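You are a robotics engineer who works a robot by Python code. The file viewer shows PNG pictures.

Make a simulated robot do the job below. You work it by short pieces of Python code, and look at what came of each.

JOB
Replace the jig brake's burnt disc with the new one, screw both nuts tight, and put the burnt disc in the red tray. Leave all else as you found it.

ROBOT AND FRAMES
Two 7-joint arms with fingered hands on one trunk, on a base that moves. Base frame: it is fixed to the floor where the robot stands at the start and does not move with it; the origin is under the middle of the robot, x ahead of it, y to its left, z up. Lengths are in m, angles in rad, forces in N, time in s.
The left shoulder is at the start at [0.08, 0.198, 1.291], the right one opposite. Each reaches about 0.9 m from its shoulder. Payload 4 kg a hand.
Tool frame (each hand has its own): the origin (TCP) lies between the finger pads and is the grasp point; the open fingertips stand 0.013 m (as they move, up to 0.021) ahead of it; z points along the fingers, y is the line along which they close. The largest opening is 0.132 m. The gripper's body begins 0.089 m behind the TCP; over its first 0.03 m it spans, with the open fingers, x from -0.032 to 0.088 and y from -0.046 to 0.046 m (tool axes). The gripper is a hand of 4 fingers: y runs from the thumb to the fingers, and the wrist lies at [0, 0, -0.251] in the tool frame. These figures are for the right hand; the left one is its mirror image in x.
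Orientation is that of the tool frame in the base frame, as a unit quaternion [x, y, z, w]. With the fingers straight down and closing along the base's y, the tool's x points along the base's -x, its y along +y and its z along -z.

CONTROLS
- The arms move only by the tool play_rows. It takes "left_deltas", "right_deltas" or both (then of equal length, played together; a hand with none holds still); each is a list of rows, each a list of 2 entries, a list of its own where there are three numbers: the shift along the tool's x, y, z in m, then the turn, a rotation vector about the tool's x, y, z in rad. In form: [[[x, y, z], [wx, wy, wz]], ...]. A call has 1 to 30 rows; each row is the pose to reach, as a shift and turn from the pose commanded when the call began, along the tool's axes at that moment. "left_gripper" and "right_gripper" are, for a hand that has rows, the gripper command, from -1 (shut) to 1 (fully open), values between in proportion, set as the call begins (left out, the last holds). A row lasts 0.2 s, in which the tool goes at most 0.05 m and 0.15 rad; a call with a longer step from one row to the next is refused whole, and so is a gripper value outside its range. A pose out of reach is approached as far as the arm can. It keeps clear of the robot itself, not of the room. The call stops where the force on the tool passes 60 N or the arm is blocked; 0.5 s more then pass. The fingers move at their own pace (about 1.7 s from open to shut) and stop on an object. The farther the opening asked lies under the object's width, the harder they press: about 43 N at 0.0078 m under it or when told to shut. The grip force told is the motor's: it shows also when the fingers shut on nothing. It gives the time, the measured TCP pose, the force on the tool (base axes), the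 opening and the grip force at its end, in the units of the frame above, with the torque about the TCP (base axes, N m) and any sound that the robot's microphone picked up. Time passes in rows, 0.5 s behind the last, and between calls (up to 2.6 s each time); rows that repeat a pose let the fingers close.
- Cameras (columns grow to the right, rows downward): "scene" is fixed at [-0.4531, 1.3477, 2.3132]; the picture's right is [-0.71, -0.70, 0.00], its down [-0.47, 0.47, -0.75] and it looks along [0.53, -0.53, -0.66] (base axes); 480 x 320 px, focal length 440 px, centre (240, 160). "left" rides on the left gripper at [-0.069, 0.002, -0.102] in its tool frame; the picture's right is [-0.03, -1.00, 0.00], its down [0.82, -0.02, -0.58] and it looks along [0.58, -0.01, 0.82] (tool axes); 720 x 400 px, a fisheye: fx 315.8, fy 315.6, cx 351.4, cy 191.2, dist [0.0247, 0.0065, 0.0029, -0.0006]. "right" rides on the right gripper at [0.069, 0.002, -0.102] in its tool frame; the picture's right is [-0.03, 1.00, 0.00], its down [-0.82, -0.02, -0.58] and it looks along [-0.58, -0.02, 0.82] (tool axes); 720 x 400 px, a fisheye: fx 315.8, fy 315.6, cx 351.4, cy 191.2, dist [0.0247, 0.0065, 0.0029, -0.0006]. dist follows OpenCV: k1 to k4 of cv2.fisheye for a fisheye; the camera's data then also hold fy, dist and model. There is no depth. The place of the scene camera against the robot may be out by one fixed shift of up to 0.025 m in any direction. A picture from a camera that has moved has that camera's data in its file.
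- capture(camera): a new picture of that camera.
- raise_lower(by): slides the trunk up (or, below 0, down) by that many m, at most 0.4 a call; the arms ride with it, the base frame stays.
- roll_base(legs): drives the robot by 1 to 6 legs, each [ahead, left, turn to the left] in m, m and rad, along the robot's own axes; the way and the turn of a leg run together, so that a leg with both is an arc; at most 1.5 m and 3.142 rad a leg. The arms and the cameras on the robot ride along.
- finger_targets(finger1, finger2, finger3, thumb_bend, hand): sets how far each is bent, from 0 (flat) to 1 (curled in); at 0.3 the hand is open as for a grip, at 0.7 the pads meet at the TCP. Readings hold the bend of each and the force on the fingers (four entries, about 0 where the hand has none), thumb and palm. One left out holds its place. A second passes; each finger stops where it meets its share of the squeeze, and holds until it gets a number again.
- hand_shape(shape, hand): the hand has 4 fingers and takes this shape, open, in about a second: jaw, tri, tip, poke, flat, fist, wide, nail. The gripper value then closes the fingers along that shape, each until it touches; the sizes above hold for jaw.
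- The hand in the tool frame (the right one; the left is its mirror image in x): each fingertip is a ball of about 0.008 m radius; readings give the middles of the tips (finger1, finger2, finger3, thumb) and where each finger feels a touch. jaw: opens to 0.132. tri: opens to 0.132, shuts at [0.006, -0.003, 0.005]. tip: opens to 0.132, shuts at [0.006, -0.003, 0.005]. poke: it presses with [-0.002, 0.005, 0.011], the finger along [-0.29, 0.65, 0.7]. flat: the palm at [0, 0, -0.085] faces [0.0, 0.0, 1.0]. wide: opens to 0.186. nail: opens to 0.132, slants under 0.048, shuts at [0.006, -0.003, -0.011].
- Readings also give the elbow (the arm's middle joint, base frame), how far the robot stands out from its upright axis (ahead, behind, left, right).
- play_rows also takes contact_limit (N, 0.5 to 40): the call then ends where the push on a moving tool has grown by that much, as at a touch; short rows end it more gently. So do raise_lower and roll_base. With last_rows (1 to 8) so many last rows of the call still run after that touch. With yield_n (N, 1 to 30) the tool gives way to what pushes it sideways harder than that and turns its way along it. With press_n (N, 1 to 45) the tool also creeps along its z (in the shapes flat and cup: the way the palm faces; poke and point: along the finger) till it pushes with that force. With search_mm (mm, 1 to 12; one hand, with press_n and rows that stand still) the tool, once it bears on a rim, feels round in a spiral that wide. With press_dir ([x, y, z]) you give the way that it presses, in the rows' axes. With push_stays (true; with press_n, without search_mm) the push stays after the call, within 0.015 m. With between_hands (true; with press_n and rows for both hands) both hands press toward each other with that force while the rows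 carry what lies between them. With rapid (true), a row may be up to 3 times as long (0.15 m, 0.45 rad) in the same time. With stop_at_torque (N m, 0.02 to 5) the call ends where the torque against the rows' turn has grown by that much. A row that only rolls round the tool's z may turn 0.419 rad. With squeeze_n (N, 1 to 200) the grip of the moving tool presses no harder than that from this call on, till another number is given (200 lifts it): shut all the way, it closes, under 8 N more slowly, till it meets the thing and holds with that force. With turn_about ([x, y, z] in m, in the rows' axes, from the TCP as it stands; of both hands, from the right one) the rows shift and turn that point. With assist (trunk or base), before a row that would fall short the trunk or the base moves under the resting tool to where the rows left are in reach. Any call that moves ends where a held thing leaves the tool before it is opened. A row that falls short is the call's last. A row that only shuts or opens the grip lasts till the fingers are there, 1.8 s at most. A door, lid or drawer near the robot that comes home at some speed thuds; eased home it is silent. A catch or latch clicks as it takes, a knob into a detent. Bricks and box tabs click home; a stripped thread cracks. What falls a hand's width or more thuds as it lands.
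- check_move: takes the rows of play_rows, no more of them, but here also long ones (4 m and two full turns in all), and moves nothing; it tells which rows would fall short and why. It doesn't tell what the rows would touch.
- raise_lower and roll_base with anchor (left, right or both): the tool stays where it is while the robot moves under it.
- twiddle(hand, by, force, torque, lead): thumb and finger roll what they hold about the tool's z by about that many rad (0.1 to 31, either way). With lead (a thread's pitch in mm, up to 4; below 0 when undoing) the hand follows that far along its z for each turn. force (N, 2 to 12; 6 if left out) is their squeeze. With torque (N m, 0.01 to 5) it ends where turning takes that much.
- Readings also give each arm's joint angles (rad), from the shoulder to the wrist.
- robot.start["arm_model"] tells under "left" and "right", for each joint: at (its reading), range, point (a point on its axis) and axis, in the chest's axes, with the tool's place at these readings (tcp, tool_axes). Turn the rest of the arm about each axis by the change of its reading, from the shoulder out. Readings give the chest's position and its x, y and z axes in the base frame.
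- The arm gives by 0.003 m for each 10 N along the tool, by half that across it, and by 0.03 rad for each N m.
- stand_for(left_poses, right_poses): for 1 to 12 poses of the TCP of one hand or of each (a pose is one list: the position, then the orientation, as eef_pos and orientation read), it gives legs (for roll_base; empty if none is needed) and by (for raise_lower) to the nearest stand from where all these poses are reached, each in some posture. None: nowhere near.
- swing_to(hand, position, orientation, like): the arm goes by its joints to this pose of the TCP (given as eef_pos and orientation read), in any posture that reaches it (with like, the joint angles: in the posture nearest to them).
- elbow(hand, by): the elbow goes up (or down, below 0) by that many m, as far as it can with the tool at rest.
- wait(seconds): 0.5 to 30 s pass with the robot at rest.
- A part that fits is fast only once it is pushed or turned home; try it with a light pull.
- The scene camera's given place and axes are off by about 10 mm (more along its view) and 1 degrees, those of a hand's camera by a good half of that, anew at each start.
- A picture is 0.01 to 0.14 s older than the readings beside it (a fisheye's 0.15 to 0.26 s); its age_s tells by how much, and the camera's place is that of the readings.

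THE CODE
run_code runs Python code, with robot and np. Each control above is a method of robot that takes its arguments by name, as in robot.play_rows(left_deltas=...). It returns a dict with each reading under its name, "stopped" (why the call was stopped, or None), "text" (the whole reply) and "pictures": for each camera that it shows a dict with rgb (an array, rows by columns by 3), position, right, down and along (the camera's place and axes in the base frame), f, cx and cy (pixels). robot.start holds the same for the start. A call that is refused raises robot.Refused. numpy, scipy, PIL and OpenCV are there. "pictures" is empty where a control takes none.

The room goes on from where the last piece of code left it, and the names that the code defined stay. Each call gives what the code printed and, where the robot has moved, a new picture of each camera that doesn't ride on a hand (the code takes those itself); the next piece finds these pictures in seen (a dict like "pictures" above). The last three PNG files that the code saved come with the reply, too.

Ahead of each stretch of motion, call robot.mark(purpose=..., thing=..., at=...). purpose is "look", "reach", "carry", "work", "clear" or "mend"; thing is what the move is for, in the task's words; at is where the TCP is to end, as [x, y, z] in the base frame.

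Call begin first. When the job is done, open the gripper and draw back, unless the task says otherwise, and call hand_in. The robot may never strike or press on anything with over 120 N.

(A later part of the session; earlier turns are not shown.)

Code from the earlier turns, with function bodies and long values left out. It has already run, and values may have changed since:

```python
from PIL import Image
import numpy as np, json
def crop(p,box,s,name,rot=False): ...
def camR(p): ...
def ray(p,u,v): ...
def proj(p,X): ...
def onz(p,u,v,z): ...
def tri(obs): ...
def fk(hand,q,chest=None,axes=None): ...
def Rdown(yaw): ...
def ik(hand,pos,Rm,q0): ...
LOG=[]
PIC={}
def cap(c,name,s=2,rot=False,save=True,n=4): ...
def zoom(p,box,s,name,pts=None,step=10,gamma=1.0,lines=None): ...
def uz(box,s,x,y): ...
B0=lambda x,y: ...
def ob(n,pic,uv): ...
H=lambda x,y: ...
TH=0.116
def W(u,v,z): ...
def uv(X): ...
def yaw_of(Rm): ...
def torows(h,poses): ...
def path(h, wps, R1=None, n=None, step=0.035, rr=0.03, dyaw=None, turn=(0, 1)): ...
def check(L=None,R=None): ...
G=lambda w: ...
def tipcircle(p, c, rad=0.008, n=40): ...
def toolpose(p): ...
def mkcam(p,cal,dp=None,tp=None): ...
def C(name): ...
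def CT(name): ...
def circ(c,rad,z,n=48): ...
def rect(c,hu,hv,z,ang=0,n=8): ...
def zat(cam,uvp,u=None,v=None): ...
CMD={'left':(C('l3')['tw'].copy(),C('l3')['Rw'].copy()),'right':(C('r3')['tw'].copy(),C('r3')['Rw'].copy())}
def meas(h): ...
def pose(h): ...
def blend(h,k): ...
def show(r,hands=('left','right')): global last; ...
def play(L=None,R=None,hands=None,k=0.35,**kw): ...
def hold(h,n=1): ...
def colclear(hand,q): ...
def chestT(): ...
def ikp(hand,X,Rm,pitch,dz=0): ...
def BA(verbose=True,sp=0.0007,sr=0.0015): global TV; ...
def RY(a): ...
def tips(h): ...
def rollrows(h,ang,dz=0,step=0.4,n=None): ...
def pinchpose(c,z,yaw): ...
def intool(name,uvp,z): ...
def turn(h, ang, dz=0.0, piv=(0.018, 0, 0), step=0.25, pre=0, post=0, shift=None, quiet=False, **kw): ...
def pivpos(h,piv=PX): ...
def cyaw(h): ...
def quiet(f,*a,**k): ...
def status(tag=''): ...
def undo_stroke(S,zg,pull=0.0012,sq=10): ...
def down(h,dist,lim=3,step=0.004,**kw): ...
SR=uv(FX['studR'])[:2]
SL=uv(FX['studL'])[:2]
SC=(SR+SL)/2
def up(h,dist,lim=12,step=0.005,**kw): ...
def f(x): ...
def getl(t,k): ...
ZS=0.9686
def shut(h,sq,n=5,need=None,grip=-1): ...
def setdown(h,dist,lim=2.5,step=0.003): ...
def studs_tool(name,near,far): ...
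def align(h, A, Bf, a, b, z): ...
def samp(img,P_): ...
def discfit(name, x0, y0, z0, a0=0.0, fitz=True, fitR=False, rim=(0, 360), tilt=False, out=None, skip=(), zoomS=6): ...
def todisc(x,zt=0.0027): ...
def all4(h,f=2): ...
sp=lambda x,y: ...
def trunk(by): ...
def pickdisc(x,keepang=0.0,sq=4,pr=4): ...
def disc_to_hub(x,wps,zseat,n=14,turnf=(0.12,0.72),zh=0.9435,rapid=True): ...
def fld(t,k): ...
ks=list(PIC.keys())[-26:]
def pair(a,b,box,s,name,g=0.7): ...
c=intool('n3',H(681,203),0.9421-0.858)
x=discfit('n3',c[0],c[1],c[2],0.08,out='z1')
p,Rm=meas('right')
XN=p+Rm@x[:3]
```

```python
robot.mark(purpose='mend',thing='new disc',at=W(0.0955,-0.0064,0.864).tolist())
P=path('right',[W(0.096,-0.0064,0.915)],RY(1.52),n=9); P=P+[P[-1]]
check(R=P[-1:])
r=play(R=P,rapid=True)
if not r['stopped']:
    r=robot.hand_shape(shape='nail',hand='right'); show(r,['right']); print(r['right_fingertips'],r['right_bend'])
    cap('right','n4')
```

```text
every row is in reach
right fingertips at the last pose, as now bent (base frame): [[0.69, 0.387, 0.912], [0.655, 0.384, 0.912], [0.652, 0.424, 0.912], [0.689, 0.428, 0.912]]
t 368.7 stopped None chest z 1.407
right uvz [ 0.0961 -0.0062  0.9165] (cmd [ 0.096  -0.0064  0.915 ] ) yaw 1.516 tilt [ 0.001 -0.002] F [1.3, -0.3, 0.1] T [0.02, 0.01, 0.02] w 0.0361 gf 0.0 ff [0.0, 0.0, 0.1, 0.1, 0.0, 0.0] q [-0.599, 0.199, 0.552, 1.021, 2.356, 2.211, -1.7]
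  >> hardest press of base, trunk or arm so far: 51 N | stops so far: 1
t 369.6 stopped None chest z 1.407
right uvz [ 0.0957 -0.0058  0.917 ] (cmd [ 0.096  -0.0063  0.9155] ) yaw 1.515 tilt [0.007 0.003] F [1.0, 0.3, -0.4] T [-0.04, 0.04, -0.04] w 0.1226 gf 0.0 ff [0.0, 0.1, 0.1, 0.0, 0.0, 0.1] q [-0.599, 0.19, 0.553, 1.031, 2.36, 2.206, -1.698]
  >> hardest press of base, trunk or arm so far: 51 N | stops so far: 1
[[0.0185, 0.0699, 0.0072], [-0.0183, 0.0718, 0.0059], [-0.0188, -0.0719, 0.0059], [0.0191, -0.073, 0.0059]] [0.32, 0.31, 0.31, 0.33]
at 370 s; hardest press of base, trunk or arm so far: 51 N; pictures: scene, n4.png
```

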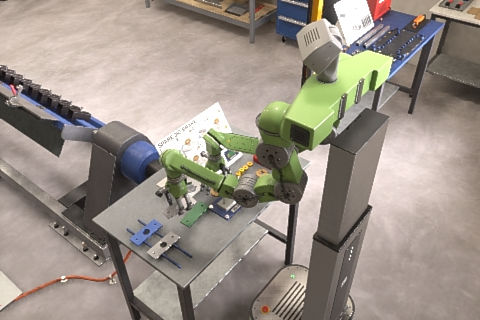

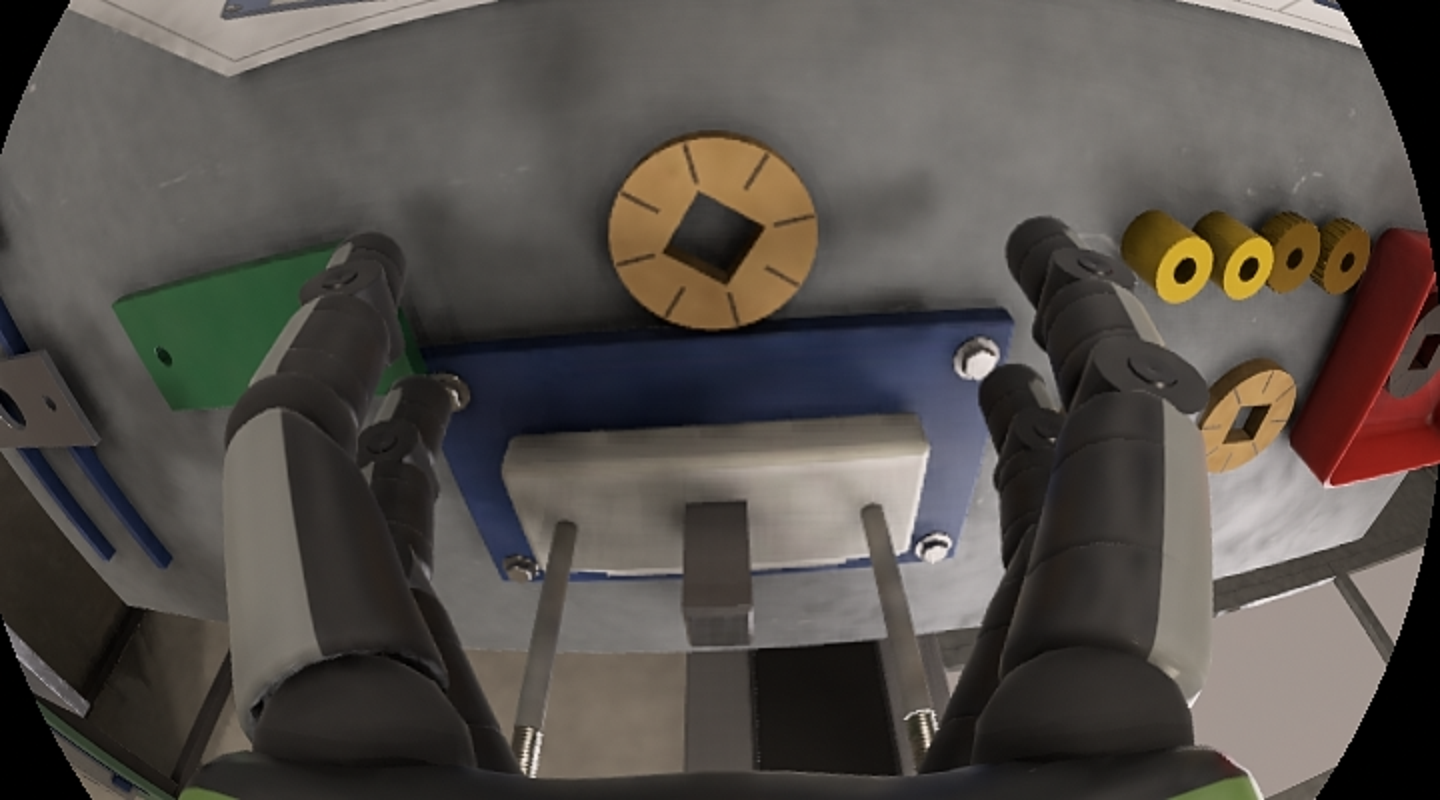

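```python
P=path('right',[W(0.096,-0.0062,0.887)],RY(1.54),n=6); P=P+[P[-1]]*2
r=play(R=P,right_gripper=G(0.0475)); print(r['right_fingertips'],r['right_bend'])
cap('right','n5')
x=discfit('n5',0,0,0.030,(cyaw('right')+0.594+np.pi/8)%(np.pi/4)-np.pi/8,out='z1')
```

```text
t 371.8 stopped None chest z 1.407
right uvz [ 0.0943 -0.006   0.8877] (cmd [ 0.096  -0.0062  0.887 ] ) yaw 1.535 tilt [ 0.001 -0.001] F [-0.3, 0.2, 0.4] T [0.0, 0.02, -0.03] w 0.0479 gf 0.1 ff [0.1, 0.1, 0.0, 0.0, 0.1, 0.1] q [-0.6, 0.22, 0.478, 1.0, 2.426, 2.096, -1.648]
  >> hardest press of base, trunk or arm so far: 51 N | stops so far: 1
[[0.0182, 0.0301, -0.0111], [-0.0189, 0.0312, -0.0107], [-0.0179, -0.0296, -0.012], [0.0183, -0.0327, -0.0082]] [0.61, 0.6, 0.61, 0.44]
disc n5 xyz [-0.0008  0.0008  0.0295] ang -0.2311 R 0.0290 tilt [0. 0.] n 48 35 rms mm 0.06
at 372 s; hardest press of base, trunk or arm so far: 51 N; pictures: scene, n5.png, z1.png
```

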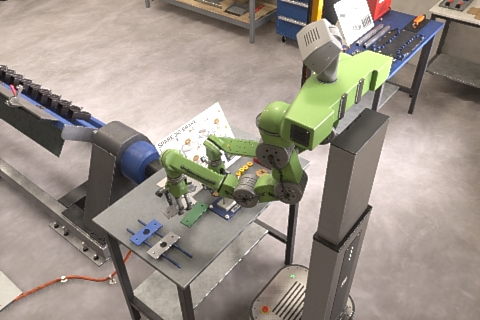

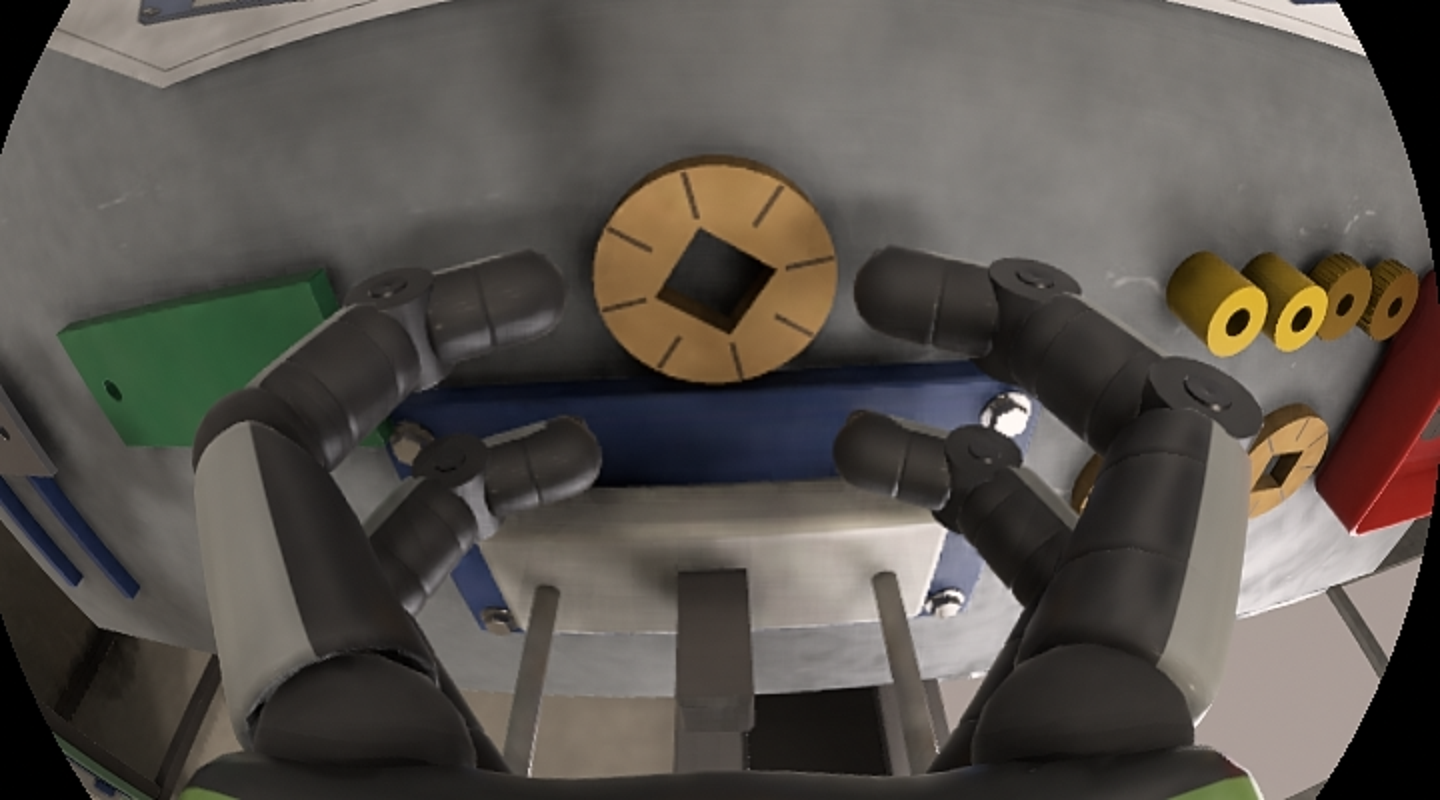

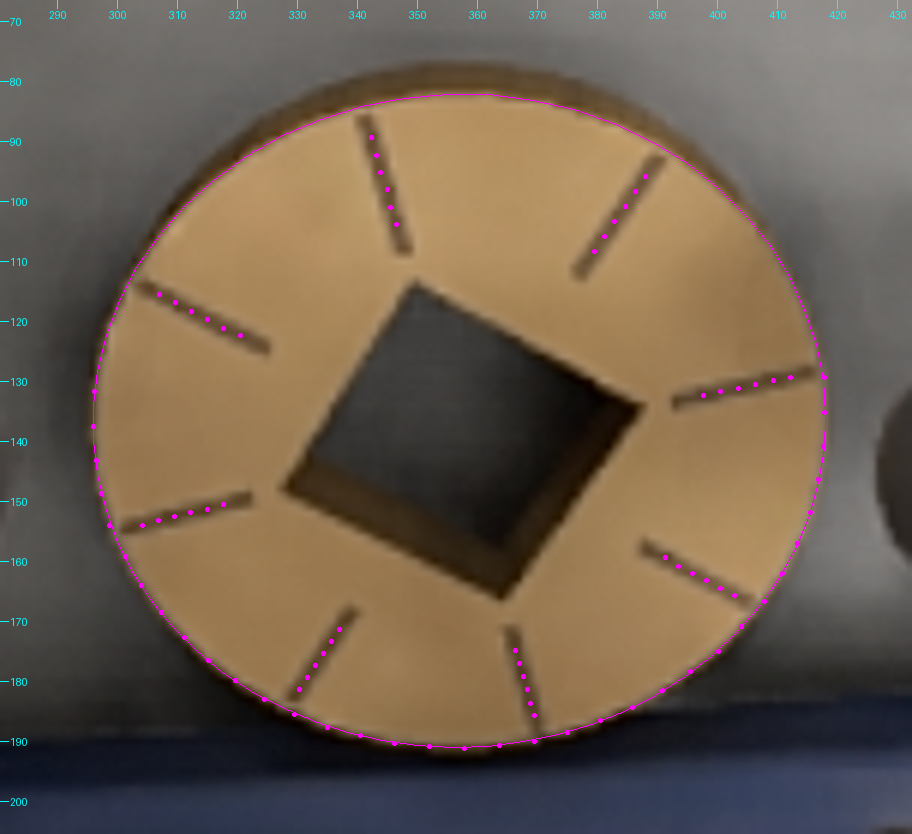

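```python
r=robot.capture(camera='right'); print(r.get('time'),r.get('right_fingertips'),r.get('right_bend'))
cap('right','n6',save=False,n=6); cap('left','l1',save=False)
zoom('n6',(170,105,300,205),8,'z1',gamma=0.5); zoom('n6',(415,105,545,205),8,'z2',gamma=0.5)
pair(['l0','l1'],None,(280,20,460,300),3,'z3')
```

```text
None None None
at 372 s; hardest press of base, trunk or arm so far: 51 N; pictures: z1.png, z2.png, z3.png
```

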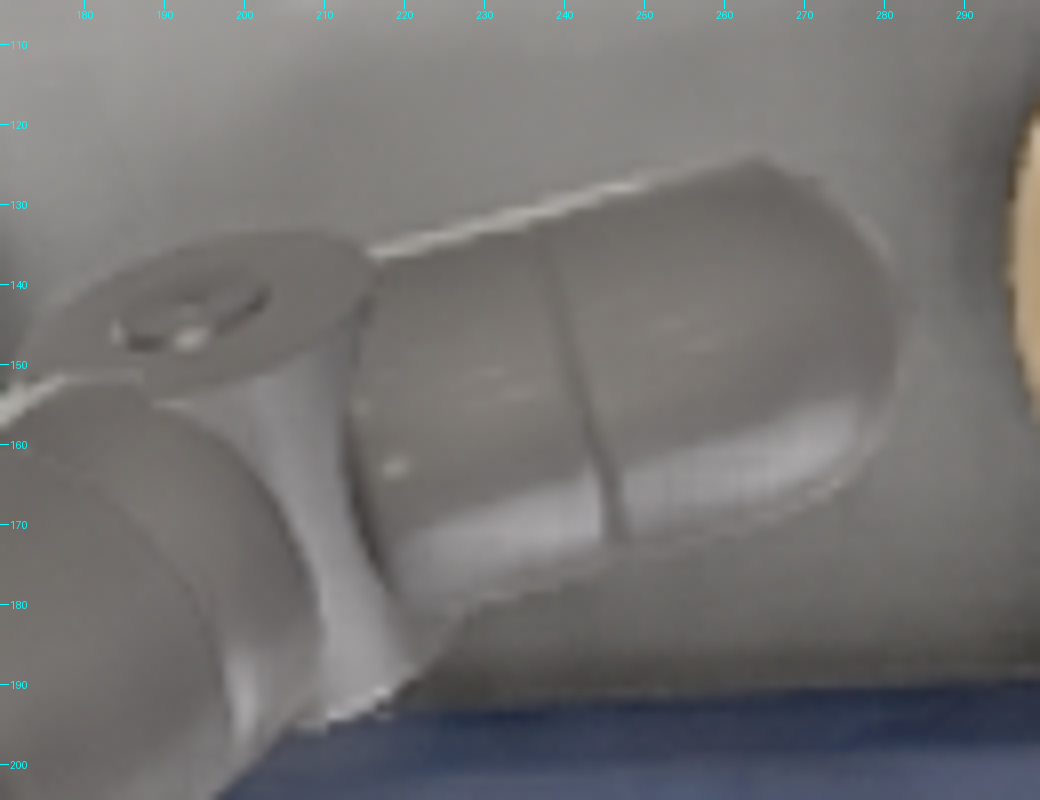

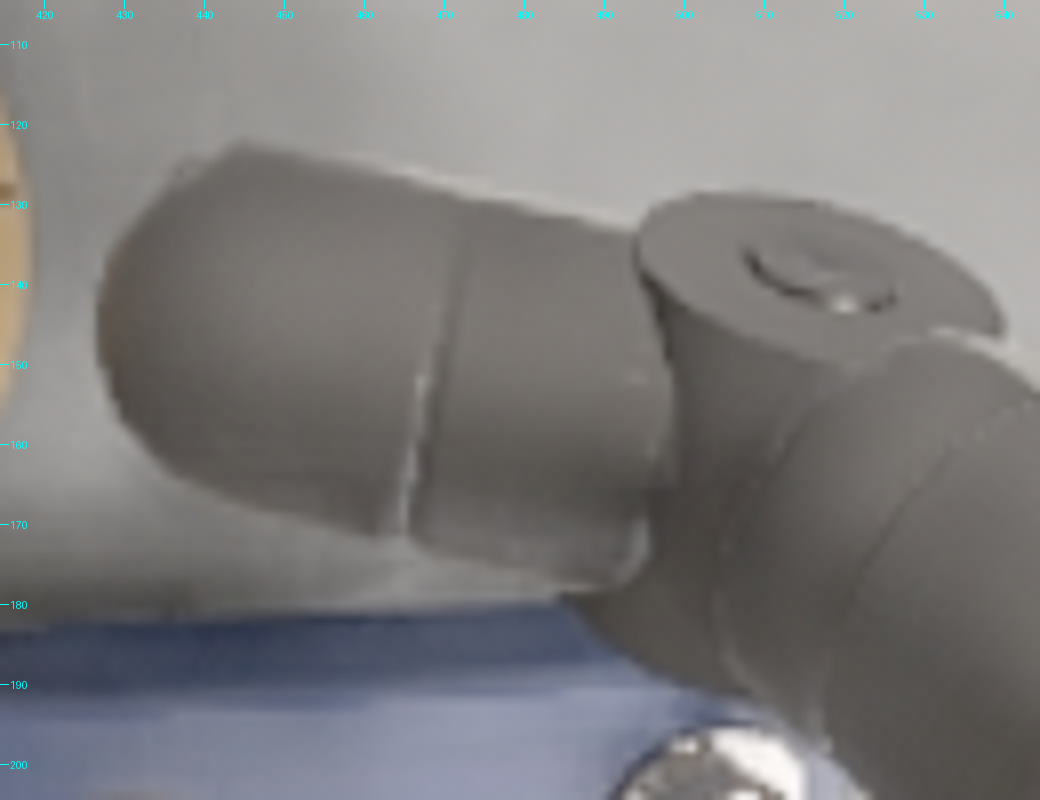

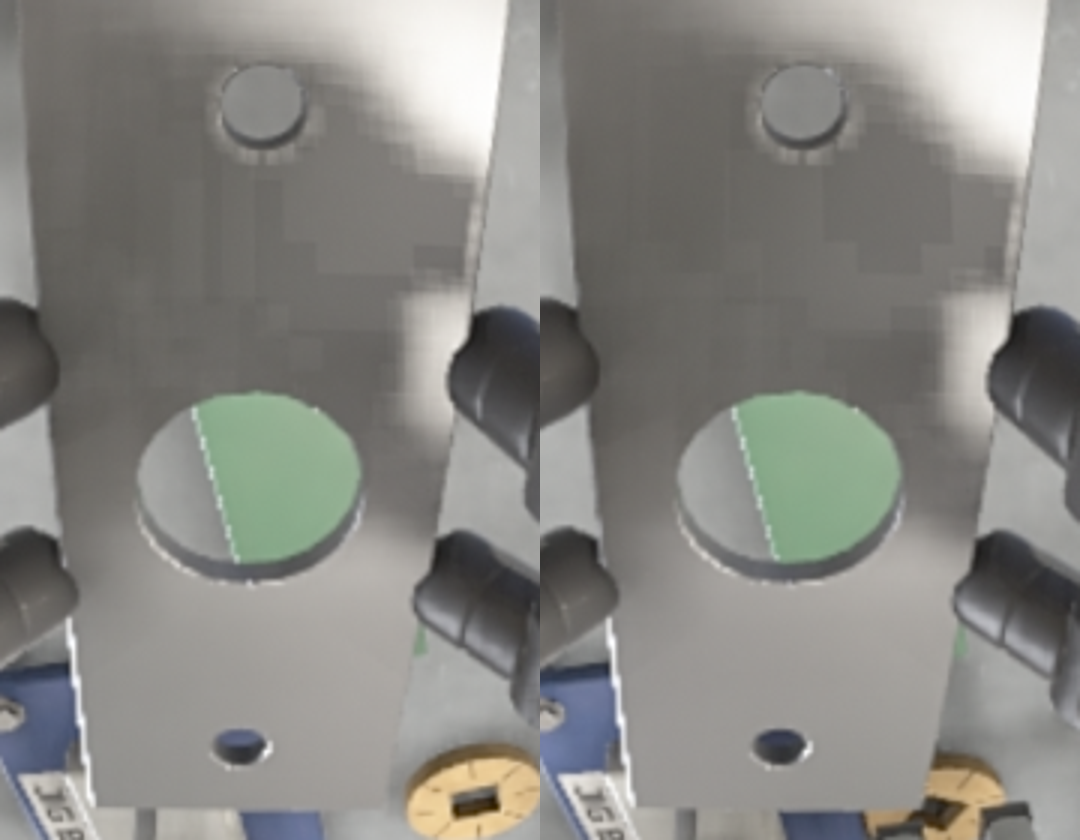

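```python
def onx(name,px,x):
    o,d=ray(CT(name),*px); return o+d*(x-o[0])/d[0]
for nm,pxs,tip in [('n6',[(516.5,139)],(0.0301,-0.0111)),('n6',[(193.5,143)],(-0.0327,-0.0082)),('n2',[H(971,250)],(0.03,0.0048)),('n2',[H(483,268)],(-0.0294,0.0047)),('n1',[H(1018,257)],(0.04,0.0047)),('n4',[H(1092,264)],(0.072,0.006))]:
    for xx in (0.027,0.029):
        j=onx(nm,pxs[0],xx); d=np.array(tip)-j[1:]
        print(nm,xx,j,'len %.4f slant %.0f'%(np.linalg.norm(d),np.degrees(np.arctan2(abs(d[0]),d[1]))))
for t in LOG:
    for h in ('left','right'):
        tt=fld(t,h+'_touch')
        if tt:
            tt=eval(tt.replace('-,','None,').replace('-]','None]')); tp=eval(fld(t,h+'_fingertips')); ff=eval(fld(t,h+'_finger forces'))
            for i,(a,b) in enumerate(zip(tt,tp)):
                if a and a[2]-b[2]>0.005: print(fld(t,'time'),h,i,'dy in %.4f dz %.4f'%(abs(b[1])-abs(a[1]),a[2]-b[2]),'tip y',b[1],'tcp z',eval(fld(t,h+'_eef_pos'))[2])
```

```text
n6 0.027 [ 0.027   0.05   -0.0221] len 0.0227 slant 61
n6 0.029 [ 0.029   0.0475 -0.0261] len 0.0230 slant 49
n6 0.027 [ 0.027  -0.0515 -0.0204] len 0.0224 slant 57
n6 0.029 [ 0.029  -0.049  -0.0245] len 0.0230 slant 45
n2 0.027 [ 0.027   0.0429 -0.012 ] len 0.0211 slant 38
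n2 0.029 [ 0.029   0.0408 -0.0165] len 0.0238 slant 27
n2 0.027 [ 0.027  -0.0363 -0.0158] len 0.0217 slant 19
n2 0.029 [ 0.029  -0.0345 -0.0201] len 0.0254 slant 12
n1 0.027 [ 0.027   0.0508 -0.0141] len 0.0217 slant 30
n1 0.029 [ 0.029   0.0483 -0.0185] len 0.0246 slant 20
n4 0.027 [ 0.027   0.0651 -0.0155] len 0.0225 slant 18
n4 0.029 [ 0.029   0.0619 -0.0198] len 0.0277 slant 21
16.7 right 0 dy in 0.0002 dz 0.0097 tip y 0.0228 tcp z 0.9691
261.5 right 0 dy in -0.0012 dz 0.0091 tip y 0.0411 tcp z 0.8644
261.5 right 1 dy in -0.0007 dz 0.0082 tip y 0.0402 tcp z 0.8644
342.1 right 0 dy in -0.0015 dz 0.0099 tip y 0.0396 tcp z 0.8646
342.1 right 2 dy in -0.0011 dz 0.0083 tip y -0.0402 tcp z 0.8646
361.9 right 1 dy in -0.0012 dz 0.0090 tip y 0.0395 tcp z 0.8644
at 372 s; hardest press of base, trunk or arm so far: 51 N; pictures: none, as the robot has not moved
```

```python
p,Rm=meas('right'); cD=p+Rm@x[:3]; print(uv(cD))
t=CMD['right'][0]+Rm@np.array([x[0]+0.0005,x[1]+0.0002,0])+(p-CMD['right'][0])*0.5; t[2]=0.861
r=play(R=path('right',[t],RY(1.57),n=5)+[(t,RY(1.57))],k=0.3); print(r['right_fingertips'])
cap('right','n7',save=False); x=discfit('n7',0,0,0.0035,-0.196,out='z1')
```

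```text
[ 0.0936 -0.0068  0.8582]
t 373.2 stopped None chest z 1.407
right uvz [ 0.0946 -0.0059  0.8612] (cmd [ 0.0946 -0.007   0.861 ] ) yaw 1.569 tilt [ 0.002 -0.001] F [-0.5, -0.8, -0.2] T [0.02, 0.0, 0.04] w 0.049 gf 0.1 ff [0.1, 0.1, 0.0, 0.1, 0.1, 0.1] q [-0.6, 0.248, 0.412, 0.967, 2.485, 1.984, -1.621]
  >> hardest press of base, trunk or arm so far: 51 N | stops so far: 1
[[0.018, 0.0316, -0.0105], [-0.0188, 0.0311, -0.0105], [-0.0183, -0.0317, -0.01], [0.017, -0.0319, -0.0096]]
disc n7 xyz [-0.0001  0.      0.0036] ang -0.1971 R 0.0290 tilt [0. 0.] n 48 35 rms mm 0.10
at 373 s; hardest press of base, trunk or arm so far: 51 N; pictures: scene, z1.png
```

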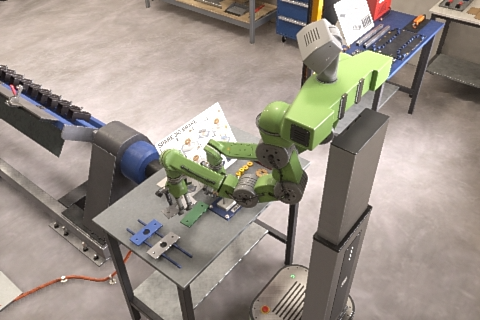

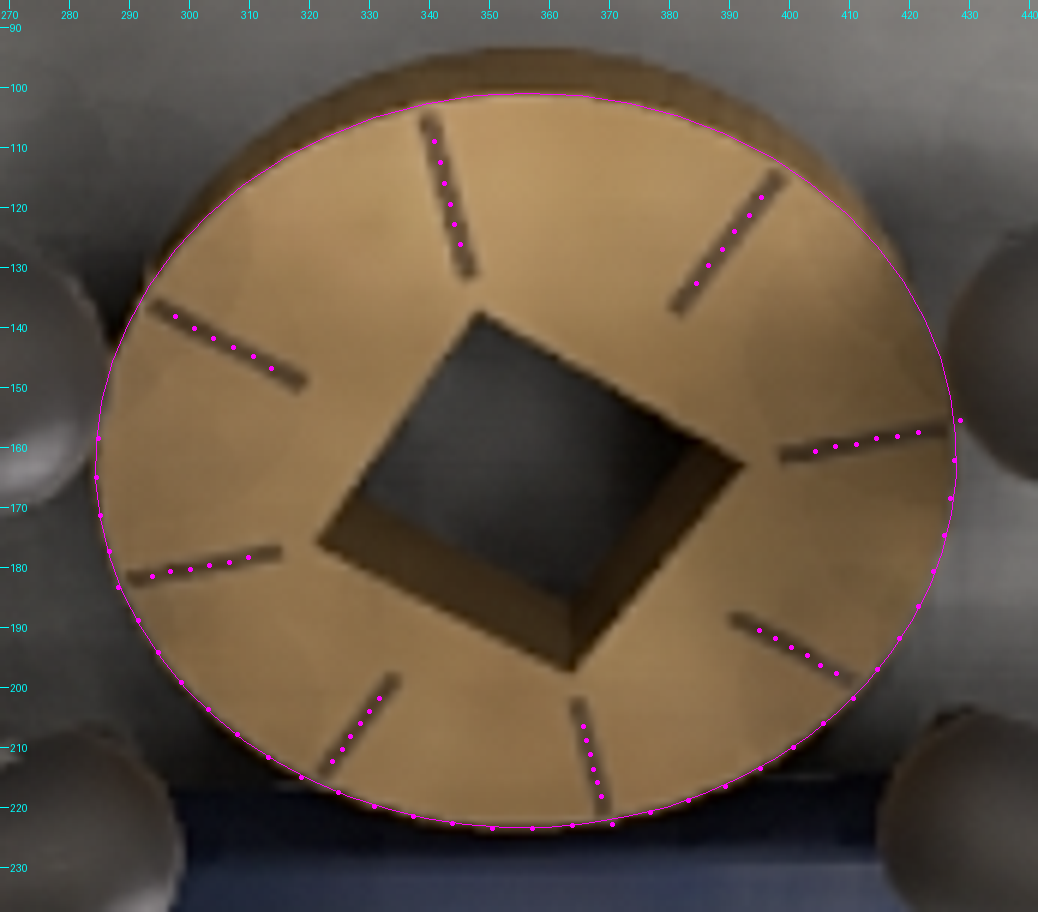

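```python
r=setdown('right',0.018,lim=5,step=0.003); print(r['right_fingertips'],fld(r['text'],'right_touch'), uv(meas('right')[0]))
cap('right','n8'); x=discfit('n8',0,0,-0.009,-0.196,out='z1')
```

```text
setdown right touch [ 0.0943 -0.0065  0.8477] F [-0.6, -0.4, 0.4] ff [0.1, 0.9, 0.3, 0.1, 0.1, 0.0] 
[[0.0176, 0.0317, -0.0108], [-0.0179, 0.0328, -0.0106], [-0.0187, -0.0315, -0.011], [0.017, -0.0319, -0.0096]] [-, [-0.0174, 0.0263, -0.0036], [-0.0187, -0.0286, -0.0024], -] [ 0.0943 -0.0065  0.8477]
disc n8 xyz [-0.0005  0.0002 -0.0103] ang -0.1991 R 0.0290 tilt [0. 0.] n 48 34 rms mm 0.10
at 375 s; hardest press of base, trunk or arm so far: 51 N; pictures: scene, n8.png, z1.png
```

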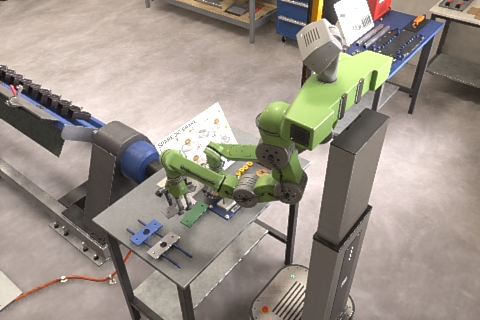

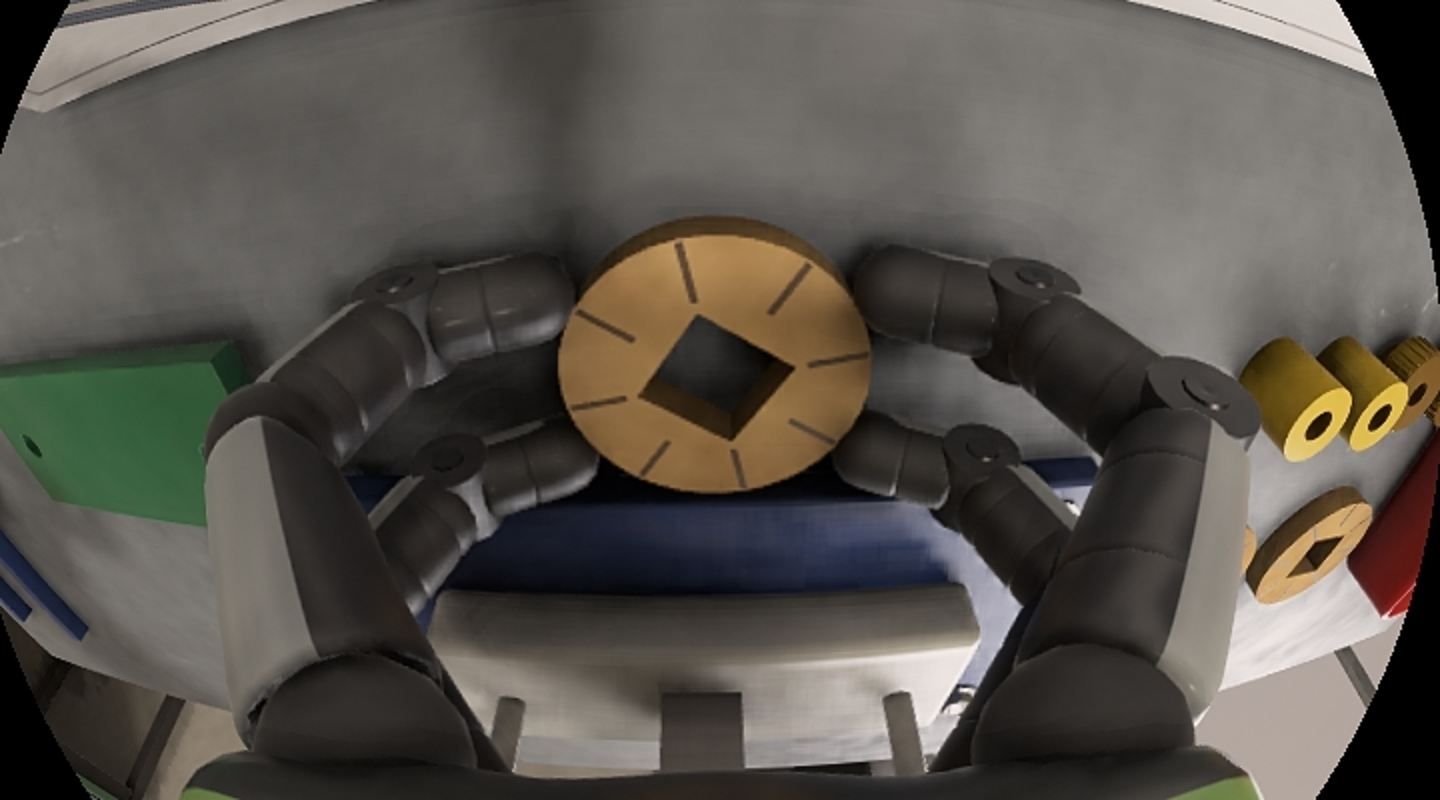

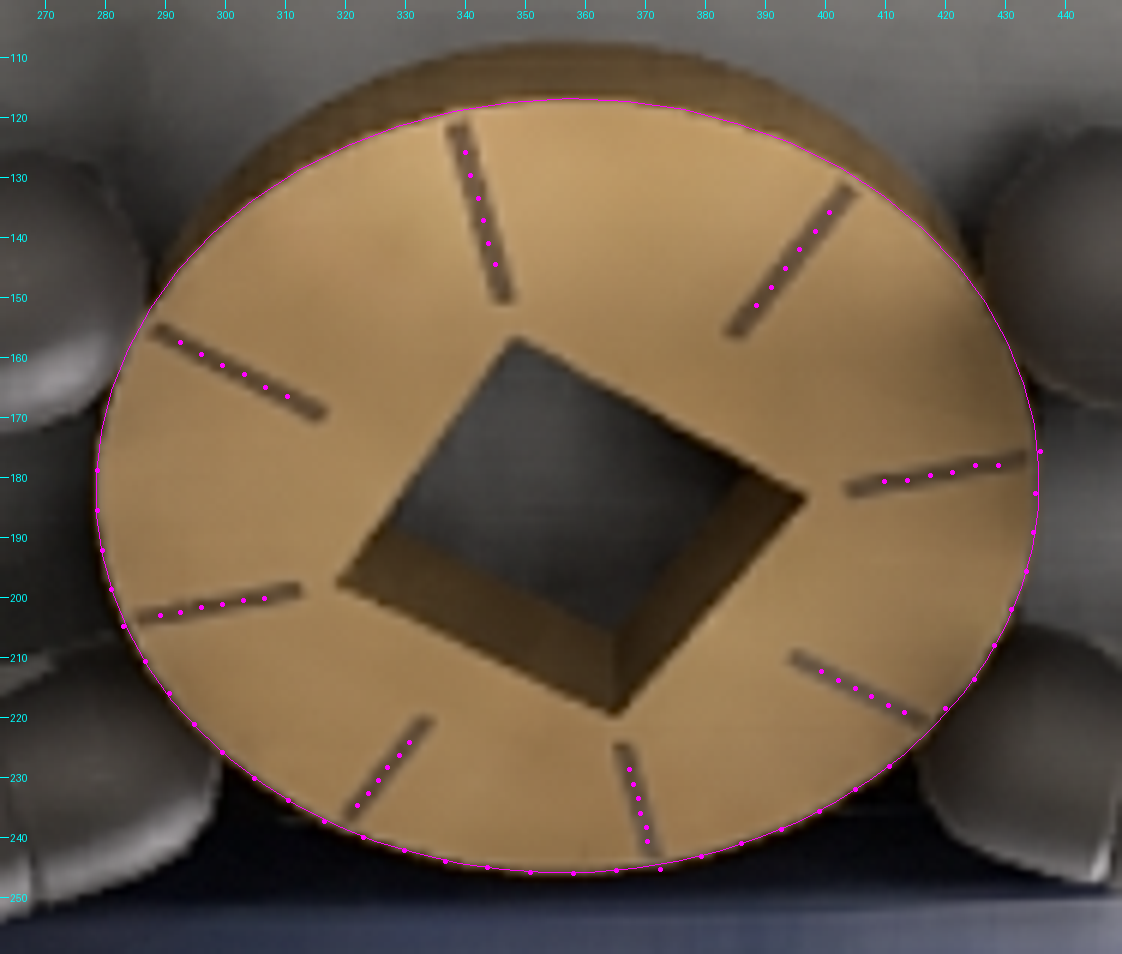

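```python
r=quiet(play,R=hold('right',6),right_gripper=G(0.036),squeeze_n=10,press_n=4)
print('shut',uv(CMD['right'][0]),'w',r['right_grip_width'],'ff',r['right_finger forces'],'gf',r['right_grasp_force'],'F',r.get('right_mean force')); tips('right')
cap('right','n9'); x=discfit('n9',0,0,-0.0103,-0.196,tilt=True)
```

```text
shut [ 0.0949 -0.0062  0.8471] w 0.0426 ff [7.6, 9.7, 8.3, 0.1, 9.0, 0.1] gf 9.7 F [-0.17, -0.41, 3.53]
  tips [[0.0183, 0.0282, -0.0114], [-0.0179, 0.0289, -0.011], [-0.0179, -0.0299, -0.0108], [0.0178, -0.031, -0.0107]] touch [[0.0153, 0.0245, -0.0077], [-0.0162, 0.0244, -0.0072], [-0.016, -0.0257, -0.009], [0.0146, -0.0258, -0.0036]]
disc n9 xyz [-0.0004 -0.0004 -0.0109] ang -0.2026 R 0.0290 tilt [-0.003  -0.0089] n 48 35 rms mm 0.27
at 377 s; hardest press of base, trunk or arm so far: 51 N; pictures: scene, n9.png
```

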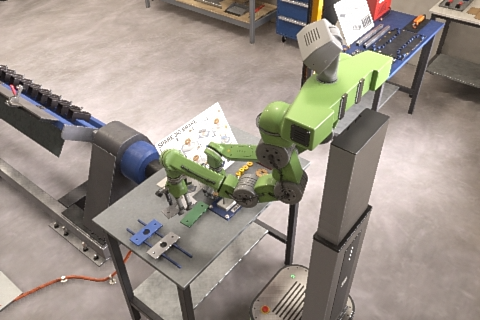

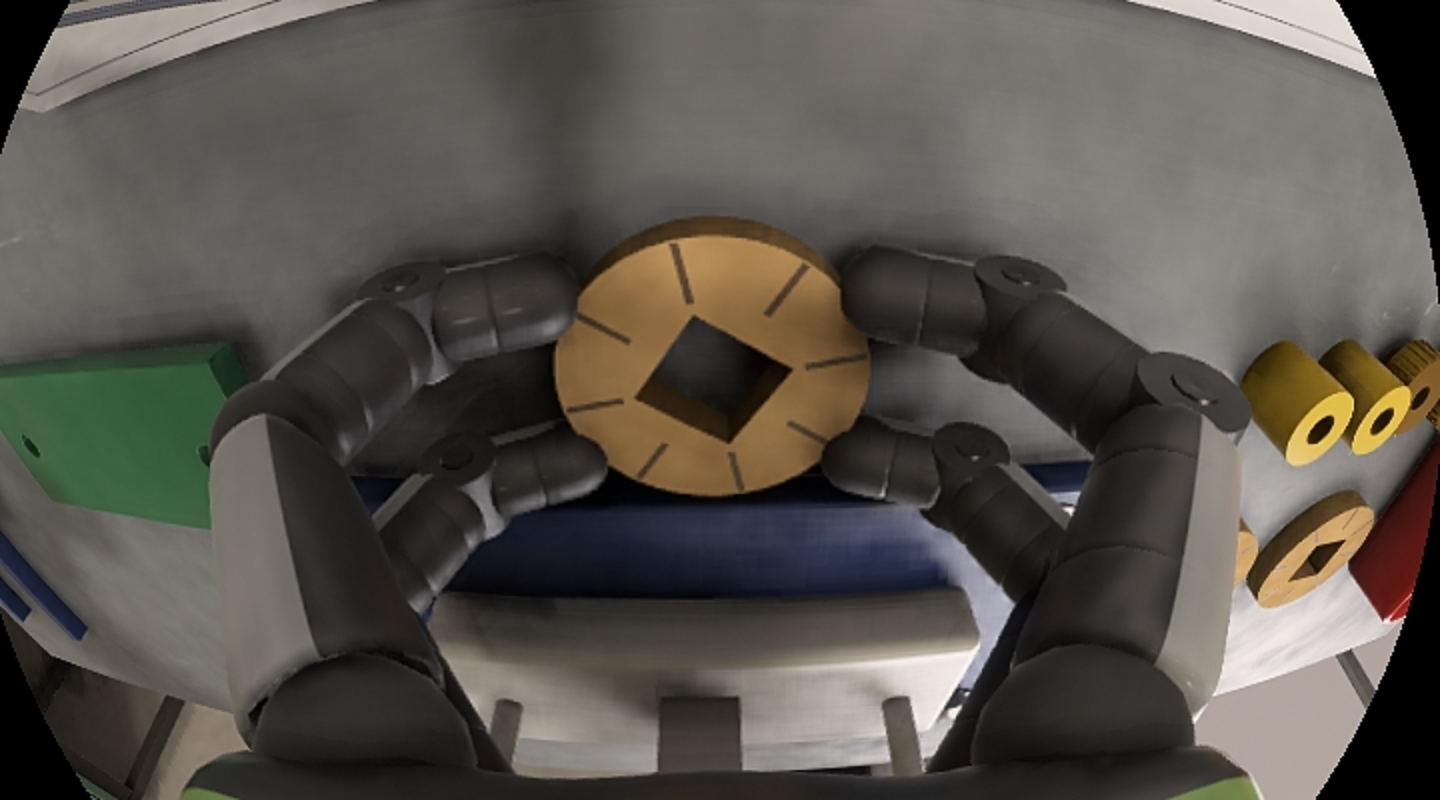

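```python
robot.mark(purpose='carry',thing='new disc',at=W(*SC,0.887).tolist())
p,Rm=CMD['right']
r=play(R=[(p+[0,0,z]+W(0.03*z,0,0)-W(0,0,0),Rm) for z in (0.003,0.009,0.017,0.024,0.028)],k=0); tips('right')
cap('right','n10',save=False); x=discfit('n10',0,0,-0.0105,-0.2,tilt=True)
```

```text
t 378.2 stopped None chest z 1.4056
right uvz [ 0.0947 -0.0062  0.8734] (cmd [ 0.0957 -0.0062  0.8751] ) yaw 1.569 tilt [ 0.004 -0.   ] F [0.4, -1.3, 0.2] T [0.01, -0.02, 0.0] w 0.0425 gf 10.5 ff [7.4, 7.7, 7.6, 0.1, 7.3, 0.0] q [-0.599, 0.232, 0.447, 0.983, 2.459, 2.035, -1.651]
  >> hardest press of base, trunk or arm so far: 51 N | stops so far: 1
  tips [[0.0183, 0.0282, -0.0114], [-0.0179, 0.0289, -0.011], [-0.0179, -0.0299, -0.0108], [0.0178, -0.031, -0.0107]] touch [[0.0152, 0.0238, -0.0093], [-0.015, 0.0244, -0.0088], [-0.0148, -0.0246, -0.0096], [0.0137, -0.0254, -0.0057]]
disc n10 xyz [-0.0005 -0.0004 -0.0107] ang -0.2031 R 0.0290 tilt [-0.0047 -0.0088] n 48 35 rms mm 0.26
at 378 s; hardest press of base, trunk or arm so far: 51 N; pictures: scene
```

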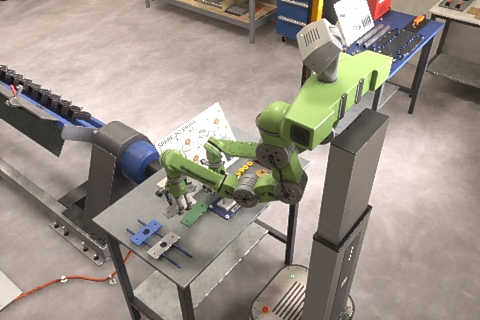

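```python
ang=x[3]+np.pi/4; R1=RY(ang); t=W(*SC,0.932)-R1@np.array([x[0],x[1],0])
P=path('right',[W(0.092,-0.005,0.984),t+[0,0,0.056],t],R1,n=20,turn=(0.12,0.72),rr=[0.04,0.014])
for p,Rm in P: print(uv(p),round((yaw_of(Rm)-TH-np.pi/2+np.pi)%(2*np.pi)-np.pi,2))
def studclear(P,h='right',nail=True,ztop=0.972):
    pts=[(0.03,-0.011,0.009),(0.049,-0.022,0.012),(0.062,-0.052,0.016),(0.03,-0.095,0.018)] if nail else [(0.03,0.005,0.009),(0.042,-0.014,0.012),(0.055,-0.047,0.016),(0.03,-0.095,0.018)]
    pts=np.array(pts); dense=np.concatenate([a+(b-a)*np.linspace(0,1,8)[:,None] for a,b in zip(pts[:-1],pts[1:])])
    out=[]
    for p,Rm in P:
        m=1
        for sx in (-0.018,0.018):
            for sy in (-1,1):
                X=p+np.c_[np.full(len(dense),sx),sy*dense[:,0],dense[:,1]]@Rm.T
                for S in (SR,SL):
                    s=W(*S,0); d=np.hypot(np.linalg.norm(X[:,:2]-s[:2],axis=1),np.clip(X[:,2]-ztop,0,None))-dense[:,2]-0.004; m=min(m,d.min())
        out.append(m)
    return np.round(out,3)
print(studclear(P+[(t-[0,0,z],R1) for z in (0.02,0.03,0.045)]))
```

```text
[ 0.0956 -0.0062  0.8769] 1.57
[ 0.0955 -0.0062  0.8821] 1.57
[ 0.0952 -0.0061  0.8908] 1.57
[ 0.0948 -0.0059  0.9029] 1.57
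[ 0.0942 -0.0058  0.9177] 1.47
[ 0.0937 -0.0056  0.9328] 1.36
[ 0.093  -0.0054  0.9478] 1.26
[ 0.0899 -0.0052  0.9625] 1.15
[ 0.0817 -0.0048  0.975 ] 1.05
[ 0.0689 -0.0043  0.9827] 0.94
[ 0.0542 -0.0039  0.9856] 0.84
[ 0.0391 -0.0034  0.9864] 0.73
[ 0.0241 -0.003   0.987 ] 0.63
[ 0.0092 -0.0026  0.9863] 0.58
[ 0.0025 -0.0024  0.9738] 0.58
[ 0.0025 -0.0024  0.9591] 0.58
[ 0.0025 -0.0024  0.9472] 0.58
[ 0.0025 -0.0024  0.9387] 0.58
[ 0.0025 -0.0024  0.9336] 0.58
[ 0.0025 -0.0024  0.932 ] 0.58
[0.053 0.053 0.053 0.053 0.048 0.042 0.039 0.037 0.033 0.029 0.028 0.022 0.019 0.02  0.015 0.012 0.012 0.012 0.012 0.012 0.012 0.009 0.004]
at 378 s; hardest press of base, trunk or arm so far: 51 N; pictures: none, as the robot has not moved
```

```python
r=play(R=P); tips('right')
cap('right','n11')
try: x=discfit('n11',0,0,-0.0105,-0.2,tilt=True,out='z1')
except Exception as e: print(e)
p,Rm=meas('right'); print('disc centre',uv(p+Rm@x[:3]),'SC',SC)
```

```text
t 382.6 stopped None chest z 1.4096
right uvz [ 0.0015 -0.0032  0.9307] (cmd [ 0.0025 -0.0024  0.932 ] ) yaw 0.582 tilt [-0.003  0.001] F [0.9, 0.3, 0.3] T [0.01, -0.01, -0.02] w 0.0427 gf 10.5 ff [8.2, 8.1, 7.8, 0.0, 8.2, 0.0] q [-0.731, -0.051, 0.595, 1.361, 2.196, 2.454, -0.798]
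  >> hardest press of base, trunk or arm so far: 51 N | stops so far: 1
  tips [[0.0183, 0.0282, -0.0114], [-0.0179, 0.0289, -0.011], [-0.018, -0.0293, -0.0103], [0.0178, -0.031, -0.0107]] touch [[0.015, 0.0237, -0.0083], [-0.0142, 0.0234, -0.0088], [-0.015, -0.0252, -0.0087], [0.0136, -0.0246, -0.0058]]
disc n11 xyz [-0.0006 -0.0003 -0.0105] ang -0.2065 R 0.0290 tilt [-0.0071 -0.0057] n 48 35 rms mm 0.26
disc centre [ 0.0015 -0.0025  0.9412] SC [ 0.0027 -0.0017]
at 383 s; hardest press of base, trunk or arm so far: 51 N; pictures: scene, n11.png, z1.png
```

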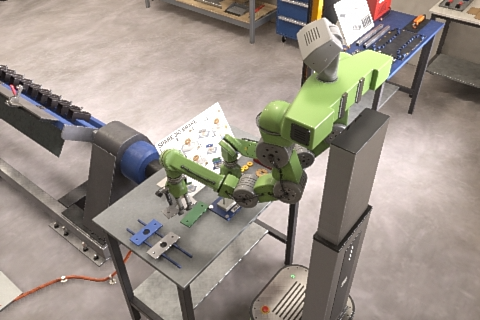

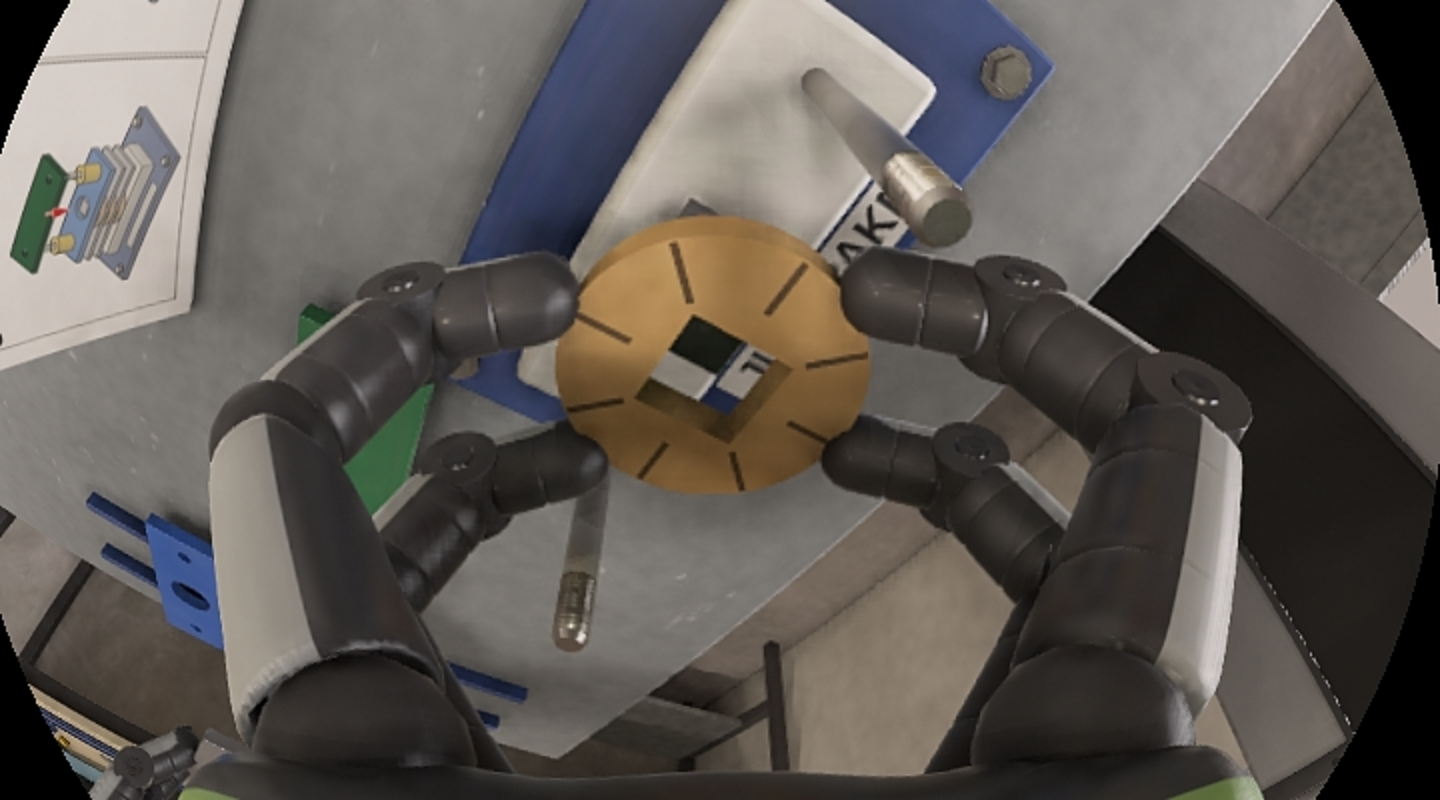

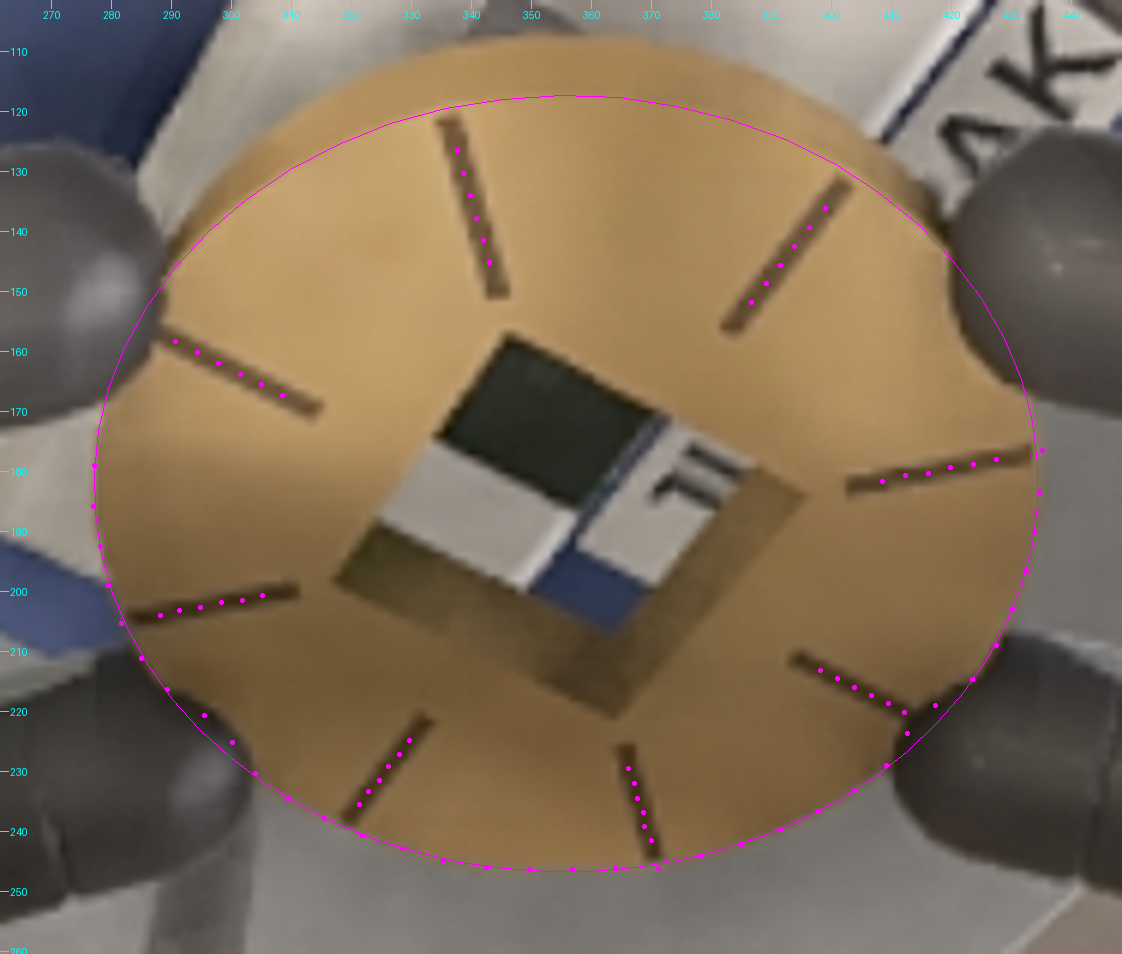

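```python
c=onz(C('n11'),357.8,186.6,0.923); print('hub corner',uv(c),'-> centre',uv(c)[:2]+[0.0085,-0.0085])
s1=onz(C('n11'),*H(945,222),ZS); s2=onz(C('n11'),*H(570,640),ZS); print(uv(s1),uv(s2),(uv(s1)+uv(s2))/2)
pc,Rc=CMD['right']; d=W(*SC,0)-(p+Rm@x[:3]); d[2]=0; d*=0.8; print(d)
zs=np.r_[0.9285,np.arange(0.9255,0.889,-0.004)]
P=[(np.r_[(pc+d)[:2],z],RY(0.580)) for z in zs]
r=play(R=P,contact_limit=3); tips('right')
cap('right','n12')
```

```text
hub corner [-0.0052  0.0061  0.923 ] -> centre [ 0.0033 -0.0024]
[ 0.0025 -0.053   0.9686] [0.0025 0.0502 0.9686] [ 0.0025 -0.0014  0.9686]
[0.0008 0.0007 0.    ]
t 385.2 stopped stopped in row 10 (right hand): the force on the tool changed by as much as was asked; the commanded pose now lies on the row's line, as far along as the tool got chest z 1.4088
right uvz [ 0.0035 -0.0029  0.8981] (cmd [ 0.0031 -0.002   0.8895] ) yaw 0.582 tilt [-0.003  0.001] F [0.0, 2.5, -0.6] T [-0.02, -0.02, 0.0] w 0.0427 gf 9.4 ff [7.4, 7.6, 8.3, 0.0, 8.4, 0.0] q [-0.73, -0.019, 0.494, 1.353, 2.299, 2.309, -0.698]
  >> hardest press of base, trunk or arm so far: 51 N | stops so far: 1 | stopped in row 10 (right hand): the force on the tool changed by as much as was asked; the commanded pose now lies on the row's line, as far along as the tool got
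  tips [[0.0183, 0.0282, -0.0114], [-0.0179, 0.0289, -0.011], [-0.0172, -0.0301, -0.0113], [0.0178, -0.031, -0.0107]] touch [[0.0153, 0.0242, -0.0089], [-0.0148, 0.0236, -0.0088], [-0.0159, -0.0248, -0.0094], [0.0149, -0.0252, -0.0066]]
at 385 s; hardest press of base, trunk or arm so far: 51 N; pictures: scene, n12.png
```

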